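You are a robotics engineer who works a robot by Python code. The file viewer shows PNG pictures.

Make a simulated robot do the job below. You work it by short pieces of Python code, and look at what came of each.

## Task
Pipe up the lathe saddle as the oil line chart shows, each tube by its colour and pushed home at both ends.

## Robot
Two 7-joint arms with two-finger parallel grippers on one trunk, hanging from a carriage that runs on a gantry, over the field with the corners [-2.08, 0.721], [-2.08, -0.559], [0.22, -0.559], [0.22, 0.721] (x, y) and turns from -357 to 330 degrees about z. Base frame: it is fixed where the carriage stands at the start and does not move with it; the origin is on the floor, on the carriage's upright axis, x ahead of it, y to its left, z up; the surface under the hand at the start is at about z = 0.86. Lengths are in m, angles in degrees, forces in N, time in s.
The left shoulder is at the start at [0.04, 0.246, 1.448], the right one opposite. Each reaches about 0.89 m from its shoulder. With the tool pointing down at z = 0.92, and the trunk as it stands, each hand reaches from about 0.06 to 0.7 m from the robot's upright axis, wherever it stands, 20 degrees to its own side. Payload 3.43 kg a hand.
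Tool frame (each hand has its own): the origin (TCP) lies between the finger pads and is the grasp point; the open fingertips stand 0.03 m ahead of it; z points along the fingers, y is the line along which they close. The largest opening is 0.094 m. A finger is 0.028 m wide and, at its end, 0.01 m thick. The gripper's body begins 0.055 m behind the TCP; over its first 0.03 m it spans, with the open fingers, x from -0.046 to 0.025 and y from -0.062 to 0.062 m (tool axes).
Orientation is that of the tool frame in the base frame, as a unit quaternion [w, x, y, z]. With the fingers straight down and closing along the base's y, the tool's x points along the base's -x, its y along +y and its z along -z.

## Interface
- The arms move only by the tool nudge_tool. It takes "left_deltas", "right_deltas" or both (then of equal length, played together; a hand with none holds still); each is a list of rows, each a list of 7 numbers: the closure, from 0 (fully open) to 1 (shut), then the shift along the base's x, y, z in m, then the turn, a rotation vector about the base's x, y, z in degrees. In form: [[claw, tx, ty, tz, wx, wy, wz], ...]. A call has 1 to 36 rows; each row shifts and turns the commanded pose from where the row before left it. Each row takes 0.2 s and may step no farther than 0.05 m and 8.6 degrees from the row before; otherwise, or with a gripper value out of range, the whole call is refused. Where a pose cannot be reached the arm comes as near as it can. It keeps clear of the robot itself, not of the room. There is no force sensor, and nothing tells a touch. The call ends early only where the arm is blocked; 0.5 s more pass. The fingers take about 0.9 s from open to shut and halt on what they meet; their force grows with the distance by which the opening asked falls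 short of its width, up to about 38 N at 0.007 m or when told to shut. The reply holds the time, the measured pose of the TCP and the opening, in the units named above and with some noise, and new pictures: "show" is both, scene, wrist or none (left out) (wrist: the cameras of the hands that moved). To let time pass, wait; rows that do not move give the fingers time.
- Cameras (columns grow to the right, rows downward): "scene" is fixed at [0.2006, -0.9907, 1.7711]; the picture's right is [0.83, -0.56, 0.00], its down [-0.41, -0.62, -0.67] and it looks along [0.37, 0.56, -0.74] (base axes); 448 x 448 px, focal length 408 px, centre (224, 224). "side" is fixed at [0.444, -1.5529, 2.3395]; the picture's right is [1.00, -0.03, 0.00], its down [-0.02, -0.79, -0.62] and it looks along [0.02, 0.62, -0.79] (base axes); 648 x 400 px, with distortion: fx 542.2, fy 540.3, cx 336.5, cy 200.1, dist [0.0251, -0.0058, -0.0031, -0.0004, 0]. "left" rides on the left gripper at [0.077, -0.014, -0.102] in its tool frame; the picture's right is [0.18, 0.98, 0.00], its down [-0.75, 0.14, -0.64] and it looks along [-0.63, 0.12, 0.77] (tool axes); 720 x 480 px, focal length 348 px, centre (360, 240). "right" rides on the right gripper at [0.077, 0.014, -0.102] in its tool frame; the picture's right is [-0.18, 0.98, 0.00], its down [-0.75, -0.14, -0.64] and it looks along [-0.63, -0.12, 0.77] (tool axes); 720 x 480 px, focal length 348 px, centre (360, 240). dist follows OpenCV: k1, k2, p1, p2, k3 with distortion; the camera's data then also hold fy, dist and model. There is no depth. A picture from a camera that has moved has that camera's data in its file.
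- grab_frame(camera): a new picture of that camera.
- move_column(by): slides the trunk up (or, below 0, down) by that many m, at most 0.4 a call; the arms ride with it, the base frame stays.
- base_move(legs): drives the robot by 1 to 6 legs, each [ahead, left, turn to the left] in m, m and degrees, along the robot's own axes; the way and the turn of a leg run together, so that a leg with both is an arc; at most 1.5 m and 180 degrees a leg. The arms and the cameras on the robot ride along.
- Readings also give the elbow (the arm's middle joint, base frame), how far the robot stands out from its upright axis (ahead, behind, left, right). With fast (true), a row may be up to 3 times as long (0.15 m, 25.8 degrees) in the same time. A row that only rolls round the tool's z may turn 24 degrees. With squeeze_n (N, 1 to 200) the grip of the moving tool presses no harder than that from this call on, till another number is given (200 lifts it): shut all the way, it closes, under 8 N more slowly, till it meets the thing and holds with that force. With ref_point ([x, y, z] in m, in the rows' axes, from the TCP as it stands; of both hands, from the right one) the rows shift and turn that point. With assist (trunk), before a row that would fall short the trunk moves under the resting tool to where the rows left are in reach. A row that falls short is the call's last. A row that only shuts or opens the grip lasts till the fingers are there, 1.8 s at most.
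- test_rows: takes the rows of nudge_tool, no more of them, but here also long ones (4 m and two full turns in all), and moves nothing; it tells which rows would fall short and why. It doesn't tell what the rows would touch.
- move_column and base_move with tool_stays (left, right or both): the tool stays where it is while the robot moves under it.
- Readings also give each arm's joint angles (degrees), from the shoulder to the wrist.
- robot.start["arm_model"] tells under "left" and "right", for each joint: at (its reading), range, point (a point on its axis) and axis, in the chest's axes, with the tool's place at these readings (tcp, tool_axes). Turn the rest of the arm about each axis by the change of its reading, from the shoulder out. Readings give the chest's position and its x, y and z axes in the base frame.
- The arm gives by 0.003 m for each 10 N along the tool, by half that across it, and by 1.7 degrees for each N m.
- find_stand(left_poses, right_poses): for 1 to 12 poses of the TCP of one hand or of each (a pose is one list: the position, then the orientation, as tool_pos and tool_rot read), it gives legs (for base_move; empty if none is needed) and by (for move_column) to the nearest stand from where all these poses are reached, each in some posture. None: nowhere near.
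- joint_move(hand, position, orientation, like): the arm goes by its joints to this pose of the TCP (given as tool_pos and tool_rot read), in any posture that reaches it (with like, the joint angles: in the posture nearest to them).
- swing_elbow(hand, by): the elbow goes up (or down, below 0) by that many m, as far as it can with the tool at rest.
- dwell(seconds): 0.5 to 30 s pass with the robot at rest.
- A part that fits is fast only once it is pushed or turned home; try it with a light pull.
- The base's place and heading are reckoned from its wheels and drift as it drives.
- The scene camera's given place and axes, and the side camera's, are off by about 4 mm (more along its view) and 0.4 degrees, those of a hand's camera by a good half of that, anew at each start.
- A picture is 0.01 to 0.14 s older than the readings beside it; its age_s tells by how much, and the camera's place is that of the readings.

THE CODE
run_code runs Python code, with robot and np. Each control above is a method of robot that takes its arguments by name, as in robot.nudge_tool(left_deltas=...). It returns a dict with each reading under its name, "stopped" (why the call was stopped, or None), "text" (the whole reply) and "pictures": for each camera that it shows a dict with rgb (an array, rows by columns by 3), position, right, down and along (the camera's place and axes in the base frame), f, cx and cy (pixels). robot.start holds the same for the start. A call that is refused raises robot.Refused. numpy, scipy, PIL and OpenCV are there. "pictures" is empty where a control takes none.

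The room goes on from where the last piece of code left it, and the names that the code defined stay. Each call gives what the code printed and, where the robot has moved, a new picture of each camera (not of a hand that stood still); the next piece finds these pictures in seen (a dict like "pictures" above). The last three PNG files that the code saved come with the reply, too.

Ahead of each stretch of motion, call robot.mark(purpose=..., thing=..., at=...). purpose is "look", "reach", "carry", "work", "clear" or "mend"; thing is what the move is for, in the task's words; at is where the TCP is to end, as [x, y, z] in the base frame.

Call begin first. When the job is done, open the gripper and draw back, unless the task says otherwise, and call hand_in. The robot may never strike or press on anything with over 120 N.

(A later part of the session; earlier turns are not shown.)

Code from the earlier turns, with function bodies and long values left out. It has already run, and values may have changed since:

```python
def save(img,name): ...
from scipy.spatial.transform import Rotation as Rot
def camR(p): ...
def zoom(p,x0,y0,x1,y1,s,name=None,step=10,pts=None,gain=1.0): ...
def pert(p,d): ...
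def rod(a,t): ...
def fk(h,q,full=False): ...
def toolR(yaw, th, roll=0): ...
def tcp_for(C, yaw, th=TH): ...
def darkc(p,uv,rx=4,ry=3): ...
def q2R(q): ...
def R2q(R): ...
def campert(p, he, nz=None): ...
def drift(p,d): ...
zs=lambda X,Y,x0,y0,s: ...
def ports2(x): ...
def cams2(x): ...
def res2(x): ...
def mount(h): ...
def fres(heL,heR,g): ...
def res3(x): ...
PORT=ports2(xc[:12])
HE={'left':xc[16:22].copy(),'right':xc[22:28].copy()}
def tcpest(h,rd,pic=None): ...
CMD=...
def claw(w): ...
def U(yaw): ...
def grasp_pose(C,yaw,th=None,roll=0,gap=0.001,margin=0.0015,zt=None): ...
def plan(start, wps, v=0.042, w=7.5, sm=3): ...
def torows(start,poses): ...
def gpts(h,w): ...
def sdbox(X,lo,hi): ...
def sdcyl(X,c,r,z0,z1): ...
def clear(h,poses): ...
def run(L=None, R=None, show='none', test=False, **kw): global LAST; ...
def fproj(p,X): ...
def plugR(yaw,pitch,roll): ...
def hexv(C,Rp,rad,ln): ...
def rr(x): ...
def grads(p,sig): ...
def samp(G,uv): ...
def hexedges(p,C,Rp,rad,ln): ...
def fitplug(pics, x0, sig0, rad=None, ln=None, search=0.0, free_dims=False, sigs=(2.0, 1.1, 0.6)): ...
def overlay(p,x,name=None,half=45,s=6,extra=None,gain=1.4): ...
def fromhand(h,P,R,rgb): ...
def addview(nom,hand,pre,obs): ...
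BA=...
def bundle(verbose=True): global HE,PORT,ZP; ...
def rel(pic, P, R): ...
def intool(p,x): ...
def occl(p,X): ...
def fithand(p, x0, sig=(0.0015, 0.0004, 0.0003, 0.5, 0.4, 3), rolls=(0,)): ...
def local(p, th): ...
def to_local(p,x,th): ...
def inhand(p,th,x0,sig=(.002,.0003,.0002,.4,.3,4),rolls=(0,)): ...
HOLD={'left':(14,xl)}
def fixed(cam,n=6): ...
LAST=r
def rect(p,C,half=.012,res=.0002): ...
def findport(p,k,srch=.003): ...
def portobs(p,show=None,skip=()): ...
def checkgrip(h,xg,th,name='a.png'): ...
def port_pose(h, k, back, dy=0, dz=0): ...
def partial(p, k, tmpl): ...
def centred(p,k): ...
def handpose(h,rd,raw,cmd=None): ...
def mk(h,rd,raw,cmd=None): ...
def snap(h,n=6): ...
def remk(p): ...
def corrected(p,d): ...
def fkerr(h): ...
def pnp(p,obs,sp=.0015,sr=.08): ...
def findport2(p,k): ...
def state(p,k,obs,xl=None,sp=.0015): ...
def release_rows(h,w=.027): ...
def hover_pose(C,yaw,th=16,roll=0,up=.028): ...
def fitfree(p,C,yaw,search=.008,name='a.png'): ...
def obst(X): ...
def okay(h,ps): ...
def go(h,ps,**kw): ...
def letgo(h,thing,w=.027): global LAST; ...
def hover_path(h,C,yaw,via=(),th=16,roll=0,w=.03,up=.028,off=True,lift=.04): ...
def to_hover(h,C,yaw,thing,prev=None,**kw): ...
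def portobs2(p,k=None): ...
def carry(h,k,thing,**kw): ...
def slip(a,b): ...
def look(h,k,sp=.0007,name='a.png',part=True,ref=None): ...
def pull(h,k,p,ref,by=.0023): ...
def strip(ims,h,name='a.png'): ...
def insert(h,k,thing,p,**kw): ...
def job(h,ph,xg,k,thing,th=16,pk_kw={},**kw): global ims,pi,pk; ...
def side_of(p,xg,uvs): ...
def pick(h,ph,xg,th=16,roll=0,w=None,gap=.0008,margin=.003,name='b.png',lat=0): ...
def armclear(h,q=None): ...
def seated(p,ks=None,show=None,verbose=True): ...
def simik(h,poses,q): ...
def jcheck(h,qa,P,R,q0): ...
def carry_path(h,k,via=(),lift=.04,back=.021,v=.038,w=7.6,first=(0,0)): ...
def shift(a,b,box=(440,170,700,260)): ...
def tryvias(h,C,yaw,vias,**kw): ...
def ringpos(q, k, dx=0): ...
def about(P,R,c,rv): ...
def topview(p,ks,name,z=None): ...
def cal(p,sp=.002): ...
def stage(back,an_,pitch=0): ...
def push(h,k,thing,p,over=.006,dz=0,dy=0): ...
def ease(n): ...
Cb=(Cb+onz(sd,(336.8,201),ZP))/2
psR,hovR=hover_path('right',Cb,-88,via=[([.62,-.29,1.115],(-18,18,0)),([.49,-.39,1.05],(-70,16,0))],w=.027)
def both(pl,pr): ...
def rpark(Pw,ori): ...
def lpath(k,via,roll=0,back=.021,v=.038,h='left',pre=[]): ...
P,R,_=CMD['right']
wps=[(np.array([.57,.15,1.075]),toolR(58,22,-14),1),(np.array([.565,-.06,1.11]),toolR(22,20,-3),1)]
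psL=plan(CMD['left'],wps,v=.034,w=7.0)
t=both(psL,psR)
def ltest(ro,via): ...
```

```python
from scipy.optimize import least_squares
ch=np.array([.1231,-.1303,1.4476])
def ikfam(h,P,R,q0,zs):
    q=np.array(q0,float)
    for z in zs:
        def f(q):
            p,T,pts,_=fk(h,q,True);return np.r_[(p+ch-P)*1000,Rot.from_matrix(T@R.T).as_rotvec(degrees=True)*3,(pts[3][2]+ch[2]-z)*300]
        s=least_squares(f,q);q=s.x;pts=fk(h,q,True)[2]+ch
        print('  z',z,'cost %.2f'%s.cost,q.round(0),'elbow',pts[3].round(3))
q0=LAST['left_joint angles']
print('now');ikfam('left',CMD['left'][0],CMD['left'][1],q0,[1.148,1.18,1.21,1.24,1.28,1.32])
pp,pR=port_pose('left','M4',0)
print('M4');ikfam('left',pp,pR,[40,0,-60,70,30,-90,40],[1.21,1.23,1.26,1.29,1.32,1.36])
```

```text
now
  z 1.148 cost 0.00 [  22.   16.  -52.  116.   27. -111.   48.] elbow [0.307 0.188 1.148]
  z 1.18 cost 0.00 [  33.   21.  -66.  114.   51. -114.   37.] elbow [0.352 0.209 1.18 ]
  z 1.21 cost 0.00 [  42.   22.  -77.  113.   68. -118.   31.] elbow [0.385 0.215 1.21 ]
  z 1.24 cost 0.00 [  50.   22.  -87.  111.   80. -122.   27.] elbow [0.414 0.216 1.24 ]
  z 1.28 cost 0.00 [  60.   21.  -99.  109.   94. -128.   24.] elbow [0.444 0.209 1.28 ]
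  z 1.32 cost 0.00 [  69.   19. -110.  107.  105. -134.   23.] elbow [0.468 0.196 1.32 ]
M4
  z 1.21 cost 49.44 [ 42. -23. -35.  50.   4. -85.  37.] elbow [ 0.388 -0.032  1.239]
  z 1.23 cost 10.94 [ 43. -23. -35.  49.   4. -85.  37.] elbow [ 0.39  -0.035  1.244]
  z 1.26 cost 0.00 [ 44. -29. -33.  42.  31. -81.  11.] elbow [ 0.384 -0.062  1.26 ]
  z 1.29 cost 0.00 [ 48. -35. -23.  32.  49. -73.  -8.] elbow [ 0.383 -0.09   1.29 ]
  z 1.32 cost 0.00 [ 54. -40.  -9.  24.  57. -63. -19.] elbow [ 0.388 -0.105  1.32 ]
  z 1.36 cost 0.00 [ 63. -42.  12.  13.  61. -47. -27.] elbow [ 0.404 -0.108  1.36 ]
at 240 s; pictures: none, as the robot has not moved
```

```python
print('M4');ikfam('left',pp,pR,[65,-5,-90,55,-60,-80,100],[1.25,1.27,1.29,1.32,1.36])
print('M4 b');ikfam('left',pp,pR,[65,-5,-90,55,60,-95,0],[1.25,1.27,1.29,1.32,1.36])
for Pw,o in (([.62,-.20,1.11],(8,18,0)),([.64,-.235,1.10],(4,16,0)),([.66,-.265,1.095],(0,15,0))):
    print(Pw);ikfam('left',np.array(Pw),toolR(*o),[40,5,-60,90,20,-100,50],[1.18,1.2,1.22,1.25,1.28,1.32])
```

```text
M4
  z 1.25 cost 0.00 [ 45. -23. -34.  47.  -8. -85.  48.] elbow [ 0.398 -0.031  1.25 ]
  z 1.27 cost 0.00 [ 50. -21. -34.  42. -33. -81.  72.] elbow [ 0.417 -0.024  1.27 ]
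  z 1.29 cost 0.00 [ 55. -21. -36.  36. -44. -77.  84.] elbow [ 0.43  -0.025  1.29 ]
  z 1.32 cost 0.00 [ 61. -22. -43.  28. -54. -68.  96.] elbow [ 0.442 -0.031  1.32 ]
  z 1.36 cost 0.00 [ 69. -25. -55.  16. -60. -52. 106.] elbow [ 0.446 -0.052  1.36 ]
M4 b
  z 1.25 cost 0.00 [ 44. -25. -35.  46.  16. -84.  26.] elbow [ 0.388 -0.046  1.25 ]
  z 1.27 cost 0.00 [ 46. -31. -30.  39.  39. -79.   3.] elbow [ 0.383 -0.074  1.27 ]
  z 1.29 cost 0.00 [ 48. -35. -23.  32.  49. -73.  -8.] elbow [ 0.383 -0.09   1.29 ]
  z 1.32 cost 0.00 [ 54. -40.  -9.  24.  57. -63. -19.] elbow [ 0.388 -0.105  1.32 ]
  z 1.36 cost 0.00 [ 63. -42.  12.  13.  61. -47. -27.] elbow [ 0.404 -0.108  1.36 ]
[0.62, -0.2, 1.11]
  z 1.18 cost 0.00 [  34.   -5.  -57.   88.   37. -107.   29.] elbow [0.366 0.06  1.18 ]
  z 1.2 cost 0.00 [  40.   -5.  -66.   84.   61. -110.   13.] elbow [0.389 0.058 1.2  ]
  z 1.22 cost 0.00 [  46.   -5.  -73.   80.   77. -115.    2.] elbow [0.408 0.054 1.22 ]
  z 1.25 cost 0.00 [  53.   -6.  -83.   74.   93. -124.   -6.] elbow [0.432 0.05  1.25 ]
  z 1.28 cost 0.00 [  60.   -7.  -93.   70.  103. -134.   -9.] elbow [0.451 0.046 1.28 ]
  z 1.32 cost 0.00 [  69.   -8. -107.   66.  114. -149.   -8.] elbow [0.468 0.037 1.32 ]
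[0.64, -0.235, 1.1]
  z 1.18 cost 0.09 [  31.  -14.  -41.   80.   -6. -101.   53.] elbow [0.349 0.014 1.181]
  z 1.2 cost 0.00 [  33.  -20.  -26.   72.  -58. -103.   93.] elbow [ 0.356 -0.015  1.2  ]
  z 1.22 cost 0.00 [  36.  -24.  -19.   64.  -80. -105.  111.] elbow [ 0.368 -0.032  1.22 ]
  z 1.25 cost 0.00 [  42.  -30.   -8.   52. -103. -114.  130.] elbow [ 0.381 -0.055  1.25 ]
  z 1.28 cost 0.00 [  50.  -28.  -14.   41. -116. -107.  149.] elbow [ 0.408 -0.05   1.28 ]
  z 1.32 cost 0.00 [  57.  -32.   -2.   22. -129. -121.  161.] elbow [ 0.422 -0.065  1.32 ]
[0.66, -0.265, 1.095]
  z 1.18 cost 21.99 [ 34. -18. -41.  70.   1. -96.  43.] elbow [ 0.361 -0.009  1.201]
  z 1.2 cost 0.47 [ 35. -18. -41.  69.   1. -96.  44.] elbow [ 0.363 -0.011  1.203]
  z 1.22 cost 0.00 [ 38. -20. -31.  64. -44. -96.  81.] elbow [ 0.378 -0.018  1.22 ]
  z 1.25 cost 0.00 [ 45. -22. -29.  54. -69. -92. 105.] elbow [ 0.403 -0.023  1.25 ]
  z 1.28 cost 0.00 [ 53. -20. -37.  47. -81. -81. 121.] elbow [ 0.426 -0.02   1.28 ]
  z 1.32 cost 0.00 [ 63. -18. -56.  44. -84. -59. 136.] elbow [ 0.452 -0.011  1.32 ]
at 240 s; pictures: none, as the robot has not moved
```

```python
robot.mark(purpose='carry',thing='green tube',at=[.697,-.268,1.069])
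r=robot.base_move(legs=[[0,-.065,0]],tool_stays='right');LAST=r;print(r['text'])
```

```text
t: 242.0
left_tool_pos: [0.5639, -0.125, 1.1114]
left_tool_rot: [0.177, -0.192, 0.965, 0.009]
left_grip_width: 0.0143
left_joint angles: [22.1, 16.1, -51.1, 116.5, 25.1, -111.0, 49.4]
left_elbow: [0.3053, 0.1209, 1.1476]
right_tool_pos: [0.4733, -0.3923, 0.9204]
right_tool_rot: [0.101, 0.69, 0.709, -0.1]
right_grip_width: 0.0272
right_joint angles: [-2.8, 20.1, -34.2, 105.5, 7.8, -100.9, 115.8]
right_elbow: [0.1726, -0.5393, 1.1233]
trunk travel left (down, up): [-0.6, 0.181]
robot x, y, heading: [0.125, -0.1927, -0.1]
stands out: [0.469, 0.094, 0.39, 0.422]
chest position: [0.1228, -0.1937, 1.4474]
chest axes: [[1.0, -0.0016, 0.0], [0.0016, 1.0, 0.0001], [0.0, -0.0001, 1.0]]
at 242 s; pictures: scene, left, side
```

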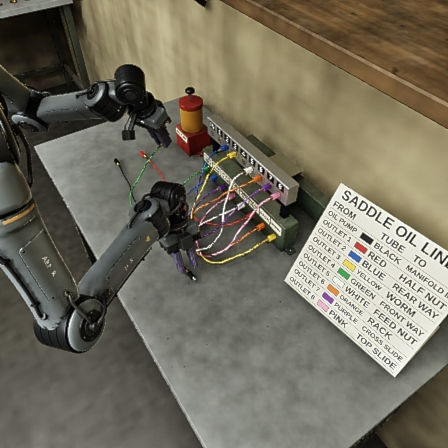

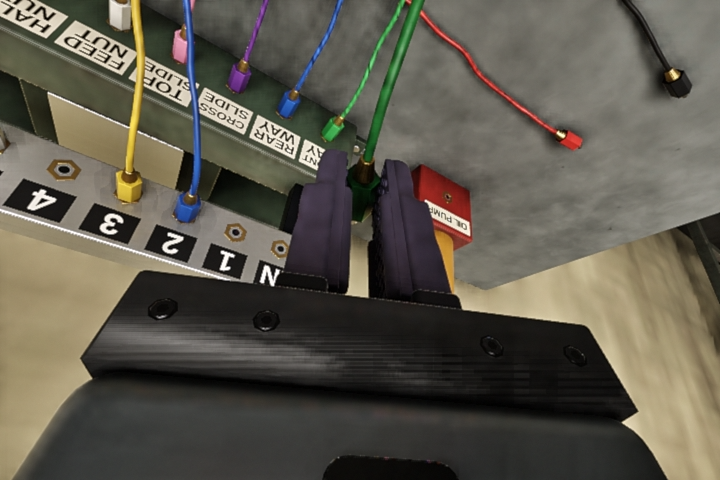

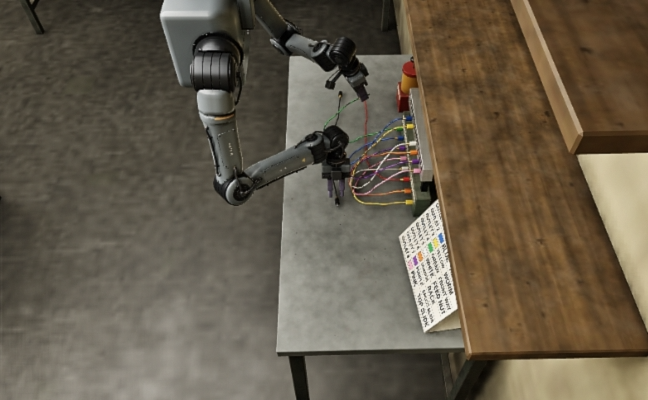

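```python
m=mount('left')
for _ in range(4):
    raw=robot.grab_frame(camera='left')['pictures']['left'];Rc=camR(raw).T@camR(m);print(raw['position'],(raw['position']-Rc@m['position']).round(4))
for h in('left','right'):
    pf,Rf=fk(h,LAST[h+'_joint angles']);print(h,(np.array(LAST[h+'_tool_pos'])-pf).round(4),Rot.from_matrix(q2R(LAST[h+'_tool_rot'])@Rf.T).as_rotvec(degrees=True).round(2))
print(HE,BA)
```

```text
[ 0.469  -0.1754  1.182 ] [ 0.5646 -0.1252  1.112 ]
[ 0.469  -0.1754  1.182 ] [ 0.5646 -0.1252  1.112 ]
[ 0.469  -0.1754  1.182 ] [ 0.5646 -0.1252  1.112 ]
[ 0.469  -0.1754  1.182 ] [ 0.5646 -0.1252  1.112 ]
left [ 0.1225 -0.1948  1.4472] [ 0.02  0.02 -0.13]
right [ 0.1226 -0.1953  1.4461] [-0.13  0.01 -0.18]
{'left': array([-0.0001, -0.0005, -0.0003,  0.0003, -0.0007, -0.0011]), 'right': array([ 0.0005,  0.0017,  0.0044,  0.002 , -0.002 , -0.    ])} {'port': array([ 0.7299, -0.0933,  0.8987,  0.0012,  0.05  ,  0.74  , -0.1087,  1.042 ,  0.0399,  0.7295,  0.0815,  0.8942]), 'zp': np.float64(0.8661267785864293), 'dr': array([ 0.0004, -0.0003,  0.0008]), 'he': array([-0.0001, -0.0005, -0.0003,  0.0003, -0.0007, -0.0011,  0.0005,  0.0017,  0.0044,  0.002 , -0.002 , -0.    ]), 'g': array([0.0137, 0.0477, 0.03  ]), 'pts': {'black2': array([ 0.4764, -0.4113]), 'white': array([0.3253, 0.0425]), 'pink': array([ 0.4057, -0.0763]), 'green': array([0.6727, 0.0585]), 'purple2': array([ 0.5098, -0.5468]), 'yellow2': array([ 0.5578, -0.6249]), 'white2': array([ 0.3225, -0.5159]), 'orange': array([ 0.4629, -0.0108]), 'yellow': array([ 0.5154, -0.0823]), 'red': array([0.5981, 0.1306]), 'red2': array([ 0.6563, -0.4244]), 'black': array([0.5037, 0.145 ]), 'blue': array([ 0.3681, -0.088 ]), 'purple': array([0.5582, 0.0079]), 'orange2': array([ 0.4524, -0.5696]), 'green2': array([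 0.7252, -0.4963]), 'pink2': array([ 0.4352, -0.6337]), 'blue2': array([ 0.3765, -0.6476]), 'red2b': array([ 0.6461, -0.4124]), 'green2b': array([ 0.6238, -0.2393])}}
at 242 s; pictures: none, as the robot has not moved
```

```python
CH=[.1230,-.1945]
def handpose(h,rd,raw,cmd=None):
    m=mount(h);Rc=camR(raw).T@camR(m);Rr_=q2R(rd[h+'_tool_rot']);pf,Rf=fk(h,rd[h+'_joint angles'])
    ch=np.array(CH+[rd['chest position'][2]])
    R=Rot.from_matrix([Rc,Rr_,Rf]).mean(weights=[1,.7,.7]).as_matrix()
    ps=[raw['position']-R@m['position'],np.array(rd[h+'_tool_pos']),ch+pf];w=[1,1,2]
    return np.average(ps,0,w),R
def fkerr(h):
    pf,Rf=fk(h,LAST[h+'_joint angles']);return ((np.array(CH+[LAST['chest position'][2]])+pf-CMD[h][0])*1000).round(1),Rot.from_matrix(Rf@CMD[h][1].T).as_rotvec(degrees=True).round(2)
CMD['left'][0]=CMD['left'][0]+[0,-.0642,0]
print(fkerr('left'),fkerr('right'))
pl=snap('left');o=portobs2(pl)
for via in ([([.60,-.225,1.11],(6,18,0)),([.652,-.268,1.095],(0,16,0))],[([.62,-.22,1.11],(8,18,0)),([.66,-.265,1.095],(0,15,0))]):
    psL,pp,ok=ltest(0,via)
print(HOLD['left'],inhand(pl,14,HOLD['left'][1])[:2])
```

```text
(array([-0.6, -0.5,  1.6]), array([ 0.15, -0.19,  0.13])) (array([-1.4,  2.5,  0.9]), array([-0.22,  0.12, -0.28]))
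M1(1.1,-0.5) M4(0.7,-0.4) 
0 9 every row is in reach
0 9 every row is in reach
(14, array([ 0.0108, -0.0001, -0.0263,  0.1118, -0.263 ,  2.1324,  0.008 ,  0.022 ])) (array([ 0.0101,  0.0001, -0.0262,  0.0985, -0.2017,  3.466 ,  0.0081,  0.022 ]), np.float64(1.2296754526089422))
at 242 s; pictures: scene, side
```

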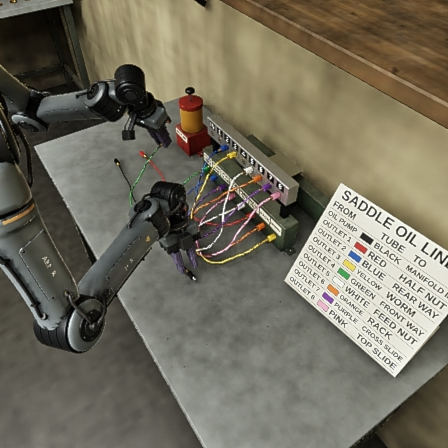

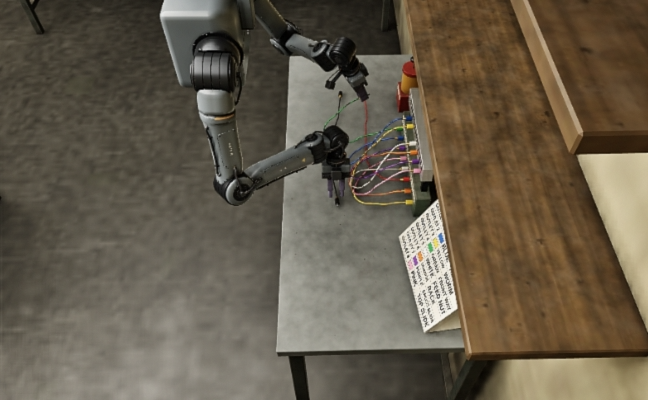

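```python
psL,pp,ok=ltest(0,[([.60,-.225,1.11],(6,18,0)),([.652,-.268,1.095],(0,16,0))])
robot.mark(purpose='carry',thing='green tube',at=[float(a) for a in pp])
run(L=psL);print('out of reach' in LAST['text'],fkerr('left'))
pi=look('left','M4')
```

```text
0 9 every row is in reach
left t 244.1 pos [0.6971, -0.2702, 1.0716] err mm [-0.1 -2.1  2.9] deg [ 0.11 -0.33  0.05] grip 0.0143 q [34.6, -15.1, -37.2, 67.8, 13.6, -92.7, 26.0] elbow [0.3655, -0.052, 1.1953] chest z 1.4474
False (array([ 0.3, -2.6,  2.8]), array([ 0.04, -0.4 , -0.09]))
MIN(0.7,1.1) M1(0.5,1.1) 
target port (0.4,0.8) c0.29
in hand [  9.91  -0.36 -26.3   -0.5   -0.44   2.29] 1.38
M4 hex front - port mm [-20.81  -3.11   2.36] axis [ 1.    -0.005  0.005] hand-cmd [ 0.5 -2.9  1.8] sd [0.36 0.33 0.33]
at 244 s; pictures: scene, left, side, a.png
```

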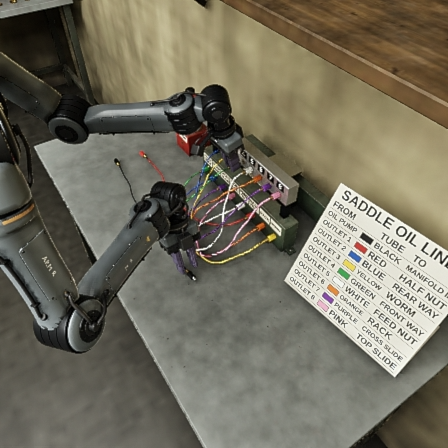

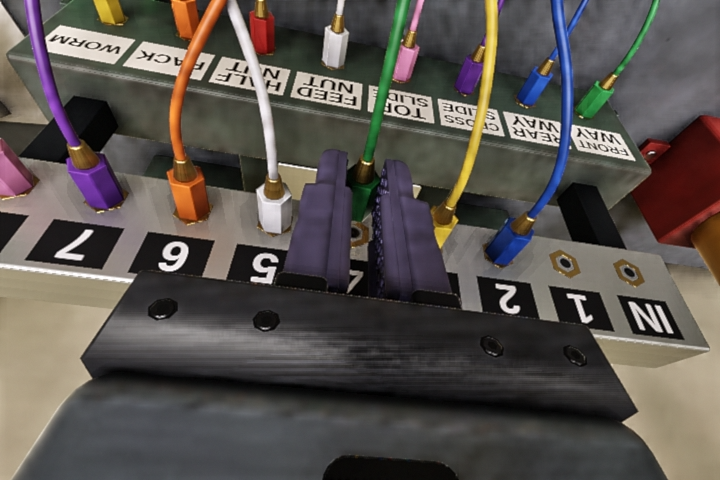

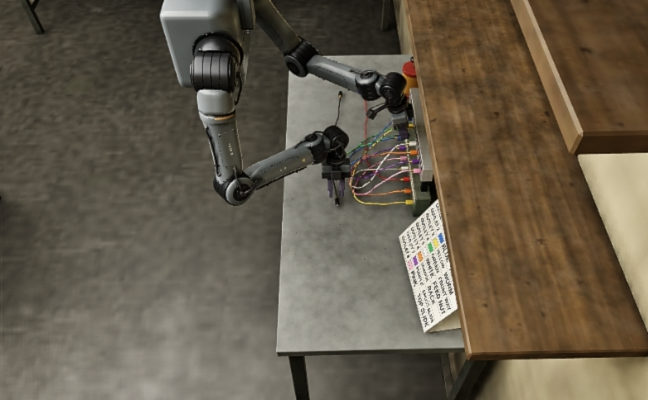

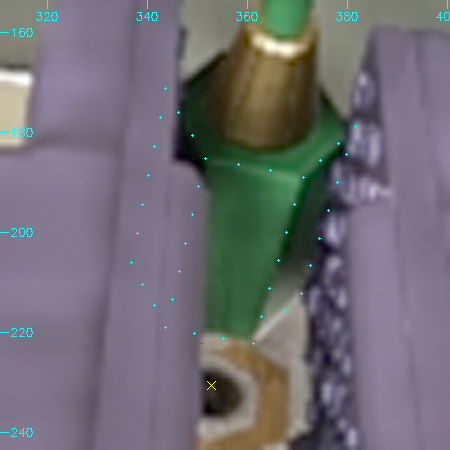

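```python
e,ax,_=pi['st'];P,R,_=CMD['left'];tip=e+ax*.005
d=np.array([.0065,-tip[1],-tip[2]])
robot.mark(purpose='work',thing='green tube',at=[float(a) for a in P+[-e[0],d[1],d[2]]])
run(L=[(P+d*[.5,.8,.8],R,1),(P+d,R,1)]);print(fkerr('left'))
pi=look('left','M4')
```

```text
left t 245.0 pos [0.7027, -0.2669, 1.069] err mm [-1.  -1.9  2.7] deg [ 0.1  -0.33  0.17] grip 0.0143 q [35.0, -15.1, -36.3, 66.6, 13.3, -91.9, 25.6] elbow [0.3682, -0.0539, 1.1979] chest z 1.4474
(array([-0.3, -1. ,  1.9]), array([ 0.13, -0.37,  0.06]))
MIN(1.6,0.4) M1(1.2,0.4) 
target port (0.4,0.6) c0.26
in hand [ 11.01  -0.19 -26.26   0.25  -0.25   3.79] 1.38
M4 hex front - port mm [-14.49   1.12  -0.52] axis [1.    0.    0.005] hand-cmd [-0.  -1.9  1.2] sd [0.34 0.32 0.32]
at 245 s; pictures: scene, left, side, a.png
```

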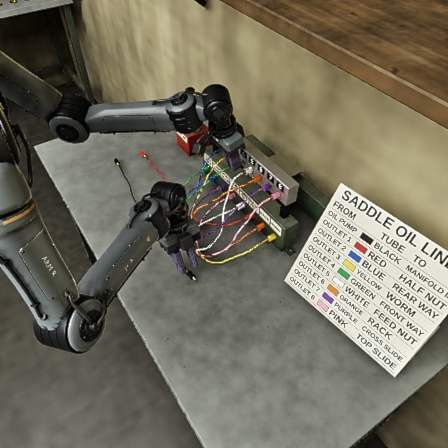

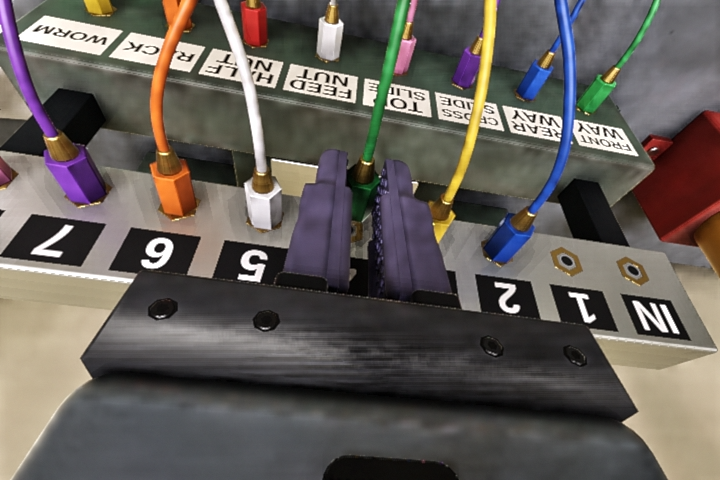

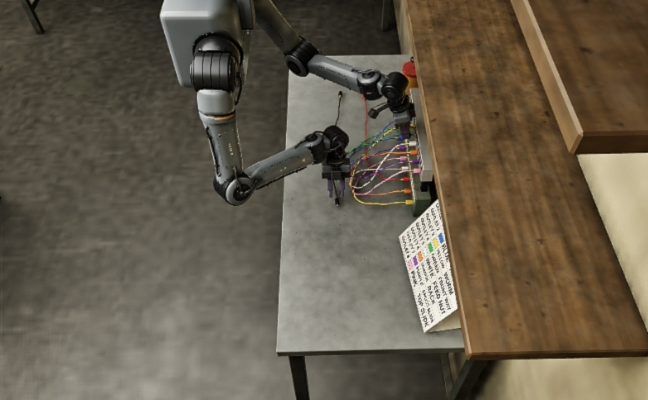

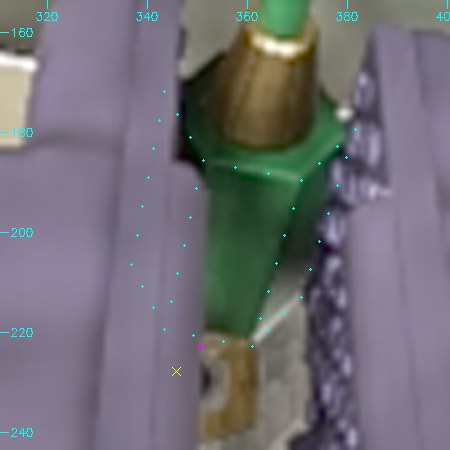

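```python
ok,ims=insert('left','M4','green tube',pi,over=.0065,dy=.0004)
```

```text
left t 246.1 pos [0.7144, -0.2675, 1.0681] err mm [-10.3  -1.8   2.1] deg [ 0.26  1.16 -0.16] grip 0.0126 q [37.9, -17.1, -33.6, 61.2, 12.3, -90.9, 24.7] elbow [0.378, -0.062, 1.2145] chest z 1.4473
fk err (array([-6.7, -2.4,  4.1]), array([ 0.27,  0.83, -0.14]))
MIN(-1.9,2.8) M1(-1.4,2.8) 
slip px (np.float64(-0.4), np.float64(-5.6), 0.6619141697883606)
M4 hex front - port mm [-7.29 -0.08 -0.84] axis [ 1.    -0.003 -0.019] hand-cmd [-9.7 -2.4  1.7] sd [0.65 0.69 0.58]
NOT CONFIRMED
at 246 s; pictures: scene, right, left, side, a.png
```

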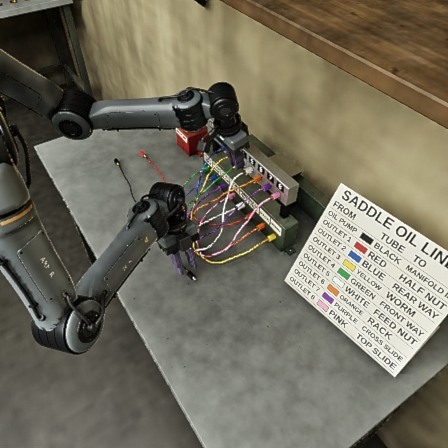

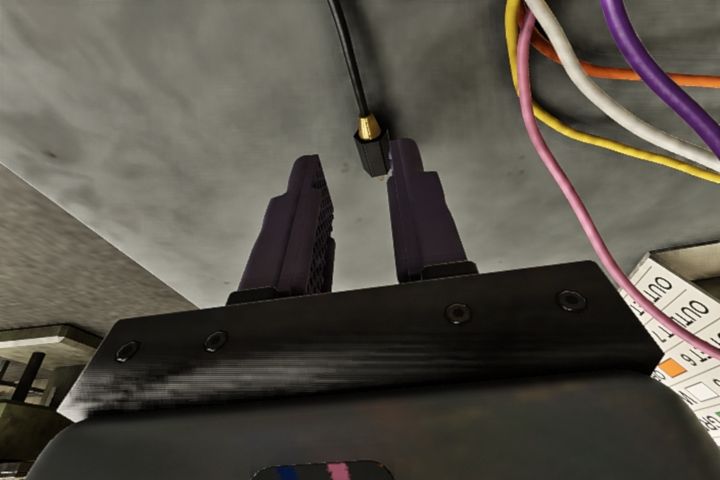

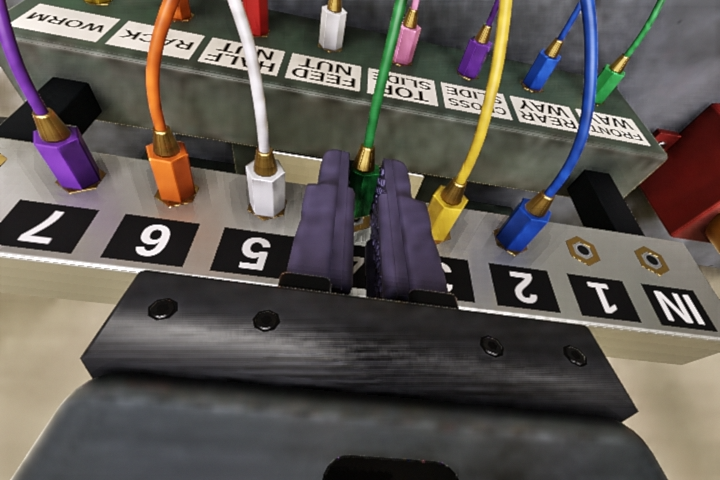

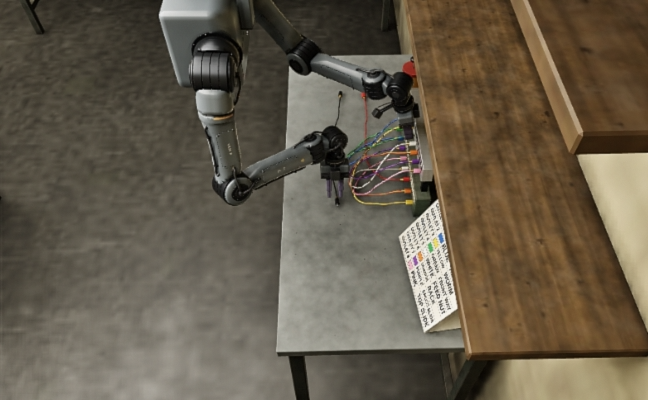

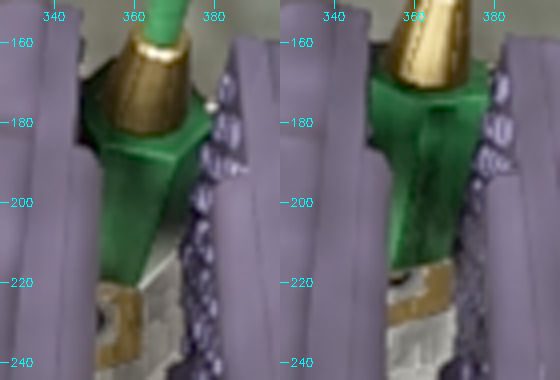

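```python
a=ims[1];zoom(a,325,125,405,250,8,'b.png',gain=1.5)
zoom(pi,325,125,405,250,8,'c.png',gain=1.5)
```

```text
at 246 s; pictures: b.png, c.png
```

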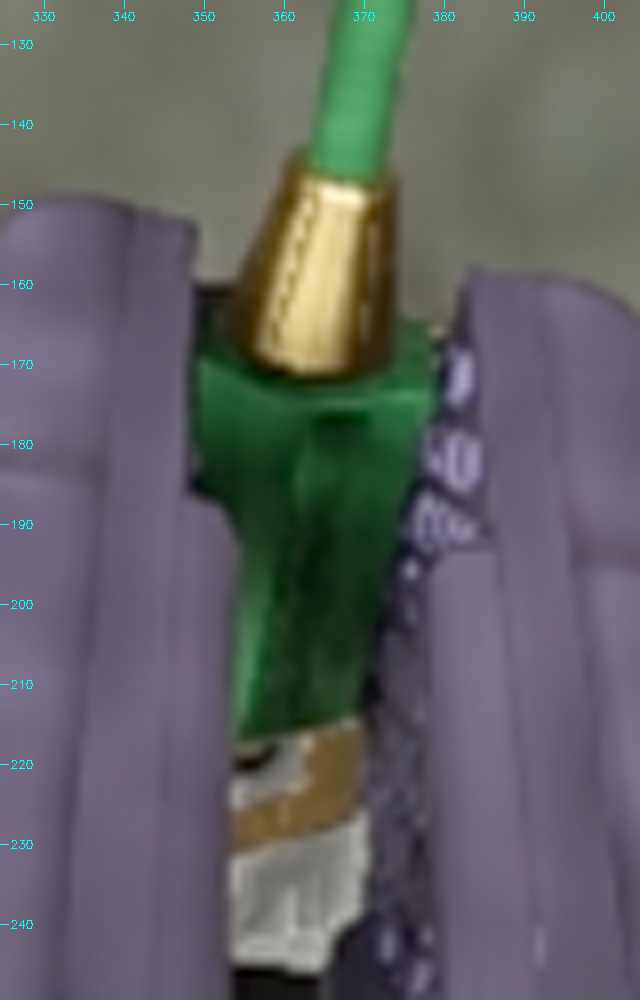

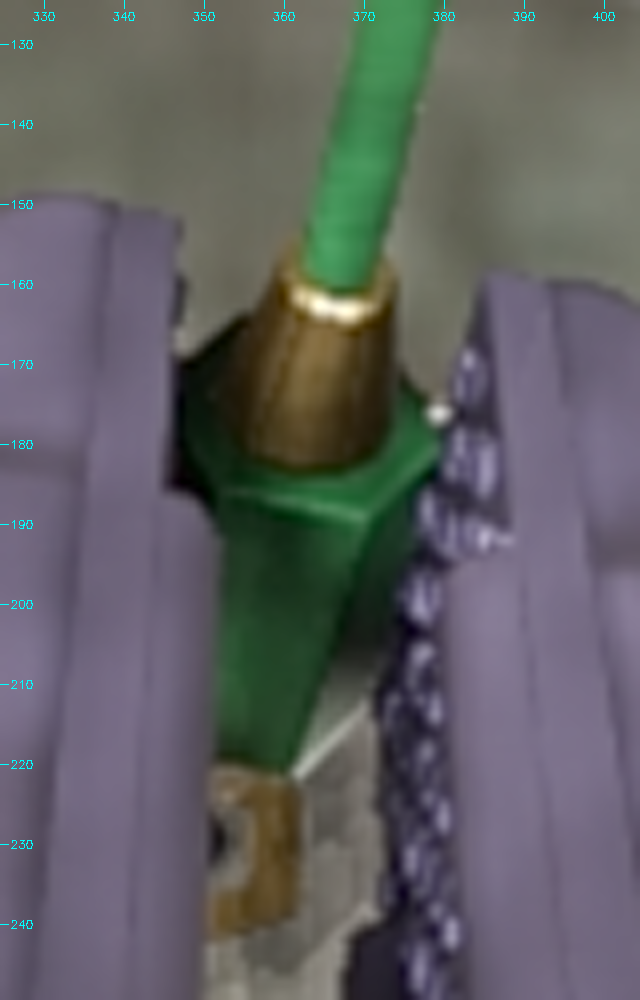

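```python
q=local(a,14);res=[]
for pit in (0,8,16,24):
    for dx in (.005,.008):
        for dz in (-.029,-.026):
            xx,s_=fitplug([q],[dx,0,dz,0,pit,30],[.003,.0004,.003,1,10,3],sigs=(1.4,.9,.6));res.append((s_,xx))
res.sort(key=lambda t:-t[0])
for s_,xx in res[:6]: print(round(s_,2),(xx[:6]*[1000,1000,1000,1,1,1]).round(1))
xx=res[0][1];overlay(q,xx,'a.png',half=50,s=7,gain=1.6)
e,ax,Ph=state(a,'M4',a['obs'],xx,.002);print('tip',((e+ax*.010)*1000).round(1))
# hand-picked corners
def f(z):
    x=[z[0],0,z[1],0,z[2],z[3]];Rp=plugR(*x[3:]);C=np.array(x[:3])
    pt=lambda s,ang:C+Rp@np.array([s*.011,.0081*np.cos(np.radians(ang)),.0081*np.sin(np.radians(ang))])
    X=np.array([pt(-1,60),pt(-1,0),pt(1,60),pt(1,0),pt(-1,120)])
    return (fproj(q,X)-np.array([(362,175.5),(378,173),(354,217),(369,214),(349,167.5)])).ravel()
s=least_squares(f,[.006,-.027,15,30],x_scale=[.001,.001,2,2]);print(s.x*[1000,1000,1,1],s.fun.round(1))
```

```text
1.39 [  8.6  -0.1 -28.9   0.1  16.   30.9]
1.38 [  9.1  -0.1 -29.3   0.1  16.7  31. ]
1.37 [  8.2  -0.2 -28.5   0.2  15.5  31.4]
1.35 [  6.   -0.3 -26.6   0.4  13.9  32.6]
1.35 [  6.1  -0.4 -26.7   0.2  13.8  31.9]
1.35 [  7.3  -0.2 -27.7   0.1  15.2  31.6]
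M4 hex front - port mm [-6.28 -0.01 -0.38] axis [ 0.965 -0.003  0.263] hand-cmd [-9.7 -2.4  1.7] sd [0.65 0.69 0.58]
tip [ 3.4 -0.   2.3]
[ 13.4345 -32.8808  14.1925  29.248 ] [ 1.  -0.3  0.8  0.  -0.1 -0.1 -0.4 -0.1 -2.4  0.3]
at 246 s; pictures: a.png
```

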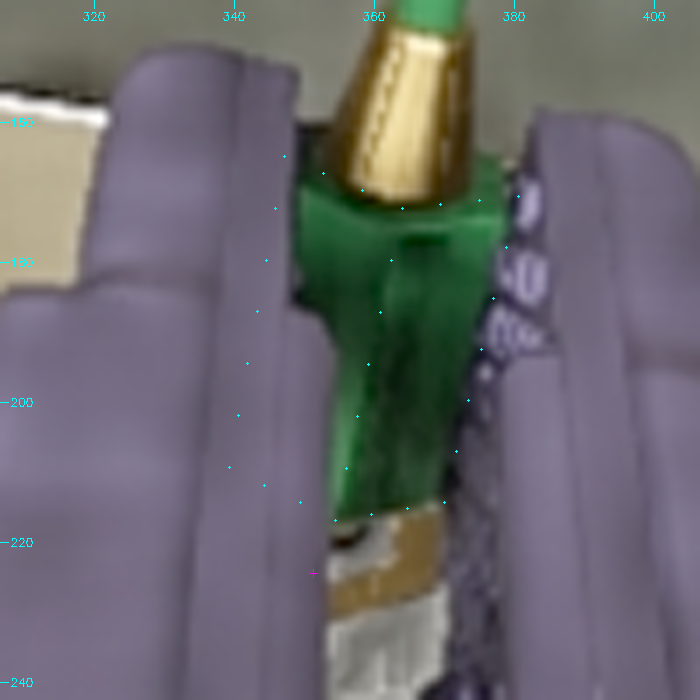

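```python
P,R,_=CMD['left']
ps=[(P+d,R,1) for d in ([-.005,0,.001],[-.008,0,.003],[-.008,0,.0055],[-.008,0,.007])]
robot.mark(purpose='mend',thing='green tube',at=[float(a) for a in ps[-1][0]])
run(L=ps);print(fkerr('left'))
def refit(h,k,th,pits=(0,8,16),xs=((.010,-.029),(.008,-.027))):
    a=snap(h,8);a['obs']=portobs2(a,k);q=local(a,th);res=[]
    for pit in pits:
        for dx,dz in xs:
            xx,s_=fitplug([q],[dx,0,dz,0,pit,30],[.002,.0004,.002,1,10,3],sigs=(1.4,.9,.6));res.append((s_,xx))
    res.sort(key=lambda t:-t[0])
    for s_,xx in res[:4]: print(round(s_,2),(xx[:6]*[1000,1000,1000,1,1,1]).round(1))
    xx=res[0][1];overlay(q,xx,'a.png',half=50,s=7,gain=1.6);a['xl']=xx;a['st']=state(a,k,a['obs'],xx,.002);return a
a2=refit('left','M4',14)
```

```text
left t 247.2 pos [0.7145, -0.2691, 1.0689] err mm [-2.2 -3.4 -4.1] deg [-0.06  0.71 -0.43] grip 0.0126 q [37.1, -16.6, -33.9, 62.7, 12.4, -91.1, 24.6] elbow [0.3745, -0.0607, 1.2103] chest z 1.4458
(array([-1.3, -1. , -4.4]), array([ 0.04,  0.53, -0.26]))
MIN(0.1,0.4) M1(0.1,0.4) 
1.42 [ 10.3  -0.1 -30.4  -0.2   8.   31.6]
1.34 [  8.6  -0.1 -28.9   0.2   6.8  33.1]
1.31 [ 10.    0.  -30.5  -0.5  15.6  30.8]
1.31 [  8.1  -0.2 -28.9  -0.6  14.   31. ]
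M4 hex front - port mm [-4.52  0.03 -2.3 ] axis [ 0.991 -0.012  0.133] hand-cmd [-2.2 -2.2 -4.4] sd [0.65 0.68 0.58]
at 247 s; pictures: scene, side, a.png
```

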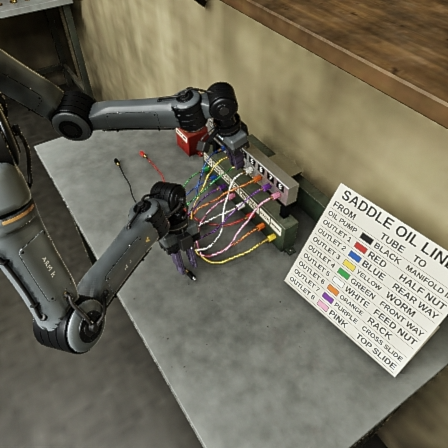

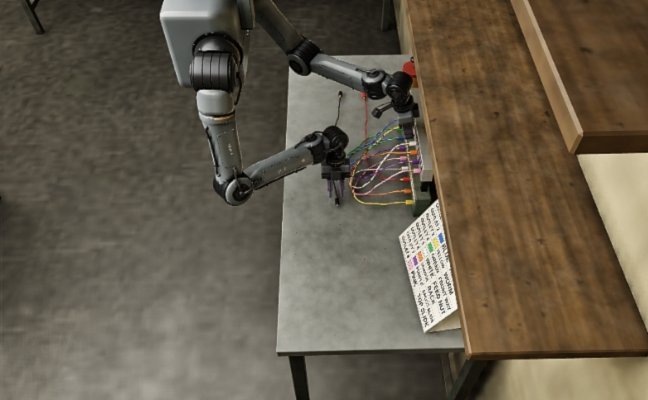

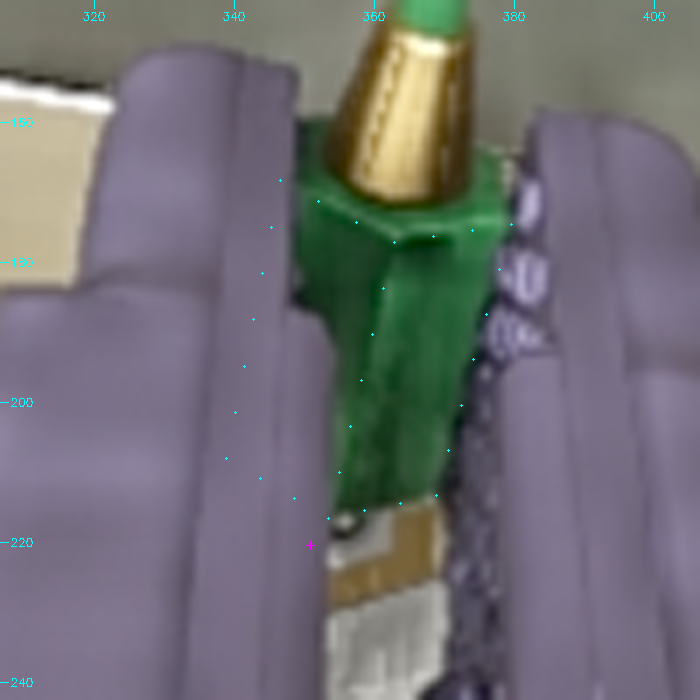

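```python
e,ax,Ph=a2['st'];P,R,_=CMD['left']
d,_=pnp(a2,a2['obs'],.002);Pa,Ra=corrected(a2,d)
offL=np.array([0,-.0021,.0014])
P1,R1=about(Pa,Ra,PORT['M4'],[0,8,0])
print(Pa,P1,Rot.from_matrix(R1@toolR(0,6).T).as_rotvec(degrees=True))
Rn=toolR(0,5.3);Pn=P1-offL+[.002,0,0];print(P,Pn)
ps=plan(CMD['left'],[(Pn,Rn,1)],w=2.5,sm=2)
print(len(ps),clear('left',ps),robot.test_rows(left_deltas=torows(CMD['left'],ps))['text'])
robot.mark(purpose='mend',thing='green tube',at=[float(a) for a in Pn])
run(L=ps);print(fkerr('left'))
a3=refit('left','M4',6,pits=(-4,2,8),xs=((.0047,-.030),(.0035,-.029)))
```

```text
[ 0.7146 -0.2678  1.0686] [ 0.7185 -0.2678  1.0719] [-0.038   0.3673 -0.4351]
[ 0.7167 -0.2657  1.073 ] [ 0.7205 -0.2657  1.0705]
5 {'manif': (0.0031, 0)} every row is in reach
left t 249.0 pos [0.7182, -0.2681, 1.0733] err mm [-2.3 -2.4  2.8] deg [ 0.02  0.03 -0.46] grip 0.0125 q [42.4, -19.8, -23.0, 53.4, -10.6, -94.9, 40.2] elbow [0.3965, -0.0772, 1.2376] chest z 1.4486
(array([-2. , -1.3,  3.2]), array([ 0.19, -0.04, -0.33]))
MIN(1.0,0.2) M1(1.0,0.1) 
1.31 [  5.3  -0.1 -30.3  -0.1   4.9  31.6]
1.3 [  5.7  -0.1 -30.8  -0.3   5.5  31.6]
1.3 [  4.   -0.4 -28.9  -0.3   3.3  31.2]
1.25 [  3.9  -0.2 -29.1  -0.8   7.1  31.9]
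M4 hex front - port mm [-10.09  -0.15  -0.28] axis [ 0.998 -0.008 -0.066] hand-cmd [-2.1 -2.4  2.7] sd [0.59 0.69 0.65]
at 249 s; pictures: scene, left, side, a.png
```

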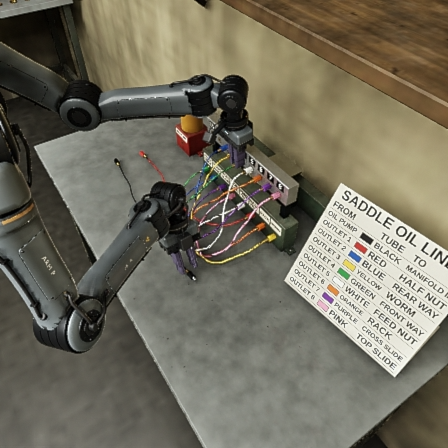

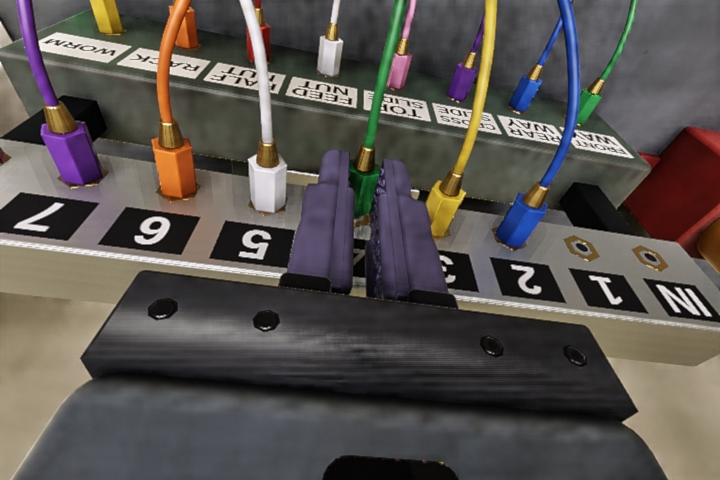

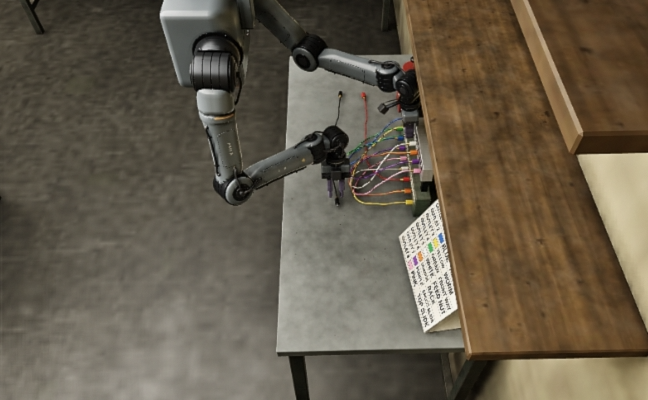

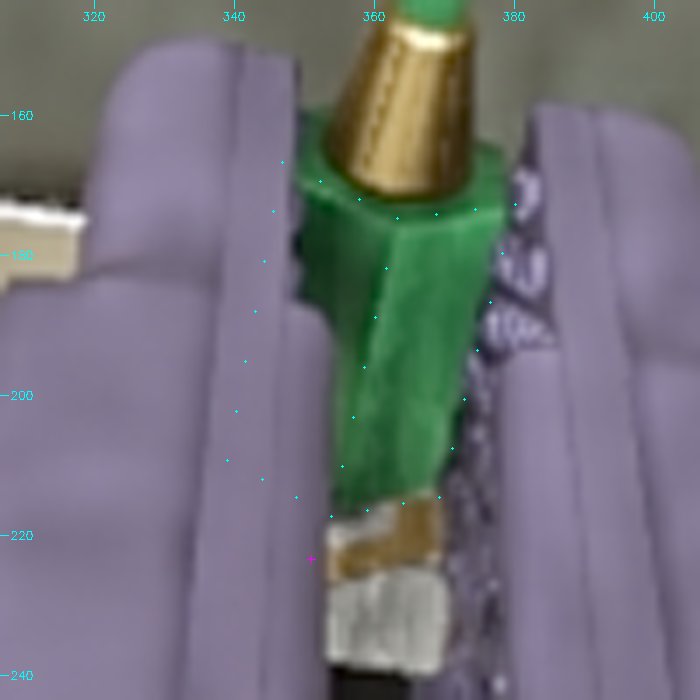

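```python
d,_=pnp(a3,a3['obs'],.002);pc=pert(a3,d)
for n in ('M6','M5','M3','M2'):
    C=PORT[n]+[-.011,0,0];r_=[]
    for pit in (-5,0,5):
        x,s_=fitplug([pc],list(C)+[0,pit,0],[.003,.001,.0003,1.,10,6],sigs=(1.3,.9,.6));r_.append((s_,x))
    s_,x=max(r_,key=lambda t:t[0]);print(n,round(s_,2),((x[:3]-C)*1000).round(1),x[3:6].round(1))
C=PORT['M4']+[-.0155,0,0]
for pit in (-4,0,4,8):
    x,s_=fitplug([pc],list(C-[0,0,.0155*np.tan(np.radians(pit))])+[0,pit,30],[.003,.001,.0002,1.,.5,6],sigs=(1.3,.9,.6));print('M4',pit,round(s_,2),((x[:3]-PORT['M4']+[.011,0,0])*1000).round(1),x[3:6].round(1))
zoom(a3,140,110,480,250,4,'b.png',step=20,gain=1.3)
```

```text
M6 1.48 [-0.   0.3 -0. ] [-0.6  8.5 -0.9]
M5 1.66 [-0.2 -0.4  0.1] [-0.3 -2.6 -0.9]
M3 1.51 [-2.6 -0.1 -0. ] [ 0.2 -3.5  0.6]
M2 1.4 [-0.3 -0.4 -0. ] [-0.7  5.1  3.4]
M4 -4 1.1 [-6.3 -0.3  1.1] [-0.1 -3.8 31. ]
M4 0 1.2 [-4.7 -0.2  0. ] [-0.6  0.1 30.7]
M4 4 1.31 [-4.5  0.2 -1. ] [-0.4  4.1 32.2]
M4 8 1.3 [-3.1  0.  -2.2] [-0.7  7.9 30.3]
at 249 s; pictures: b.png
```

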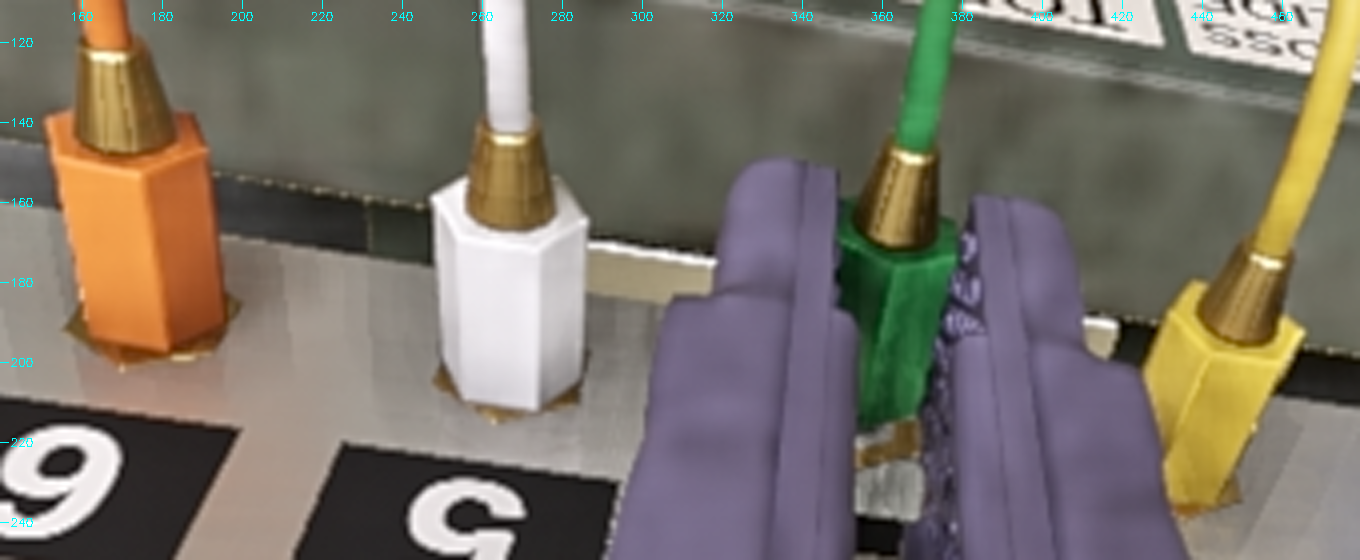

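```python
views=[]
for p in (pi,a,a2,a3):
    d,_=pnp(p,p['obs'],.002);views.append(pert(p,d))
print(pl['P'],[v['position'].round(3) for v in views])
def fitall(views,ns):
  for n in ns:
    C=PORT[n]+[-.011,0,0];r_=[]
    vs=[v for v in views if 25<fproj(v,C)[0][0]<695]
    for pit in (-4,3,9):
        for dx in (0,-.002):
            x,s_=fitplug(vs,list(C+[dx,0,-.011*np.radians(pit)])+[0,pit,0],[.003,.001,.002,3.,10,6],sigs=(1.3,.9,.6));r_.append((s_,x))
    r_.sort(key=lambda t:-t[0])
    for s_,x in r_[:2]:
        ax=plugR(*x[3:6])[:,0];print(n,len(vs),round(s_,2),'front',((x[:3]+ax*.011-PORT[n])*1000).round(1),x[3:6].round(1))
fitall(views,('M7','M6','M5','M3','M2'))
save(np.vstack([zoom(v,20,90,320,250,4,None,step=20,gain=1.3) for v in (a,a3)]),'b.png')
```

```text
[ 0.5643 -0.1249  1.1117] [array([ 0.603, -0.281,  1.147]), array([ 0.616, -0.283,  1.149]), array([ 0.615, -0.282,  1.15 ]), array([ 0.632, -0.282,  1.168])]
M7 4 1.36 front [ 0.5 -0.2  0. ] [ 2.9  5.7 -0.2]
M7 4 1.36 front [ 0.2 -0.2  0.1] [-1.1  3.  -0.7]
M6 4 1.42 front [-1.3  0.5  0.1] [-2.   1.4  0.5]
M6 4 1.42 front [0.7 0.5 0.5] [ 0.8  6.  -1.4]
M5 4 1.61 front [-0.2 -0.3 -0.2] [-0.3 -2.1 -0.3]
M5 4 1.61 front [-0.3 -0.2 -0.1] [-0.2 -2.3 -0.3]
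M3 4 1.66 front [ 0.5  0.  -0.9] [-3.1  3.8  0.9]
M3 4 1.65 front [ 1.2  0.4 -1.5] [-3.2  4.   1.2]
M2 4 1.44 front [ 0.6 -0.1 -0.2] [-3.8  6.1  2.5]
M2 4 1.44 front [ 0.2 -0.3  0.3] [-3.8  6.2  4. ]
at 249 s; pictures: b.png
```

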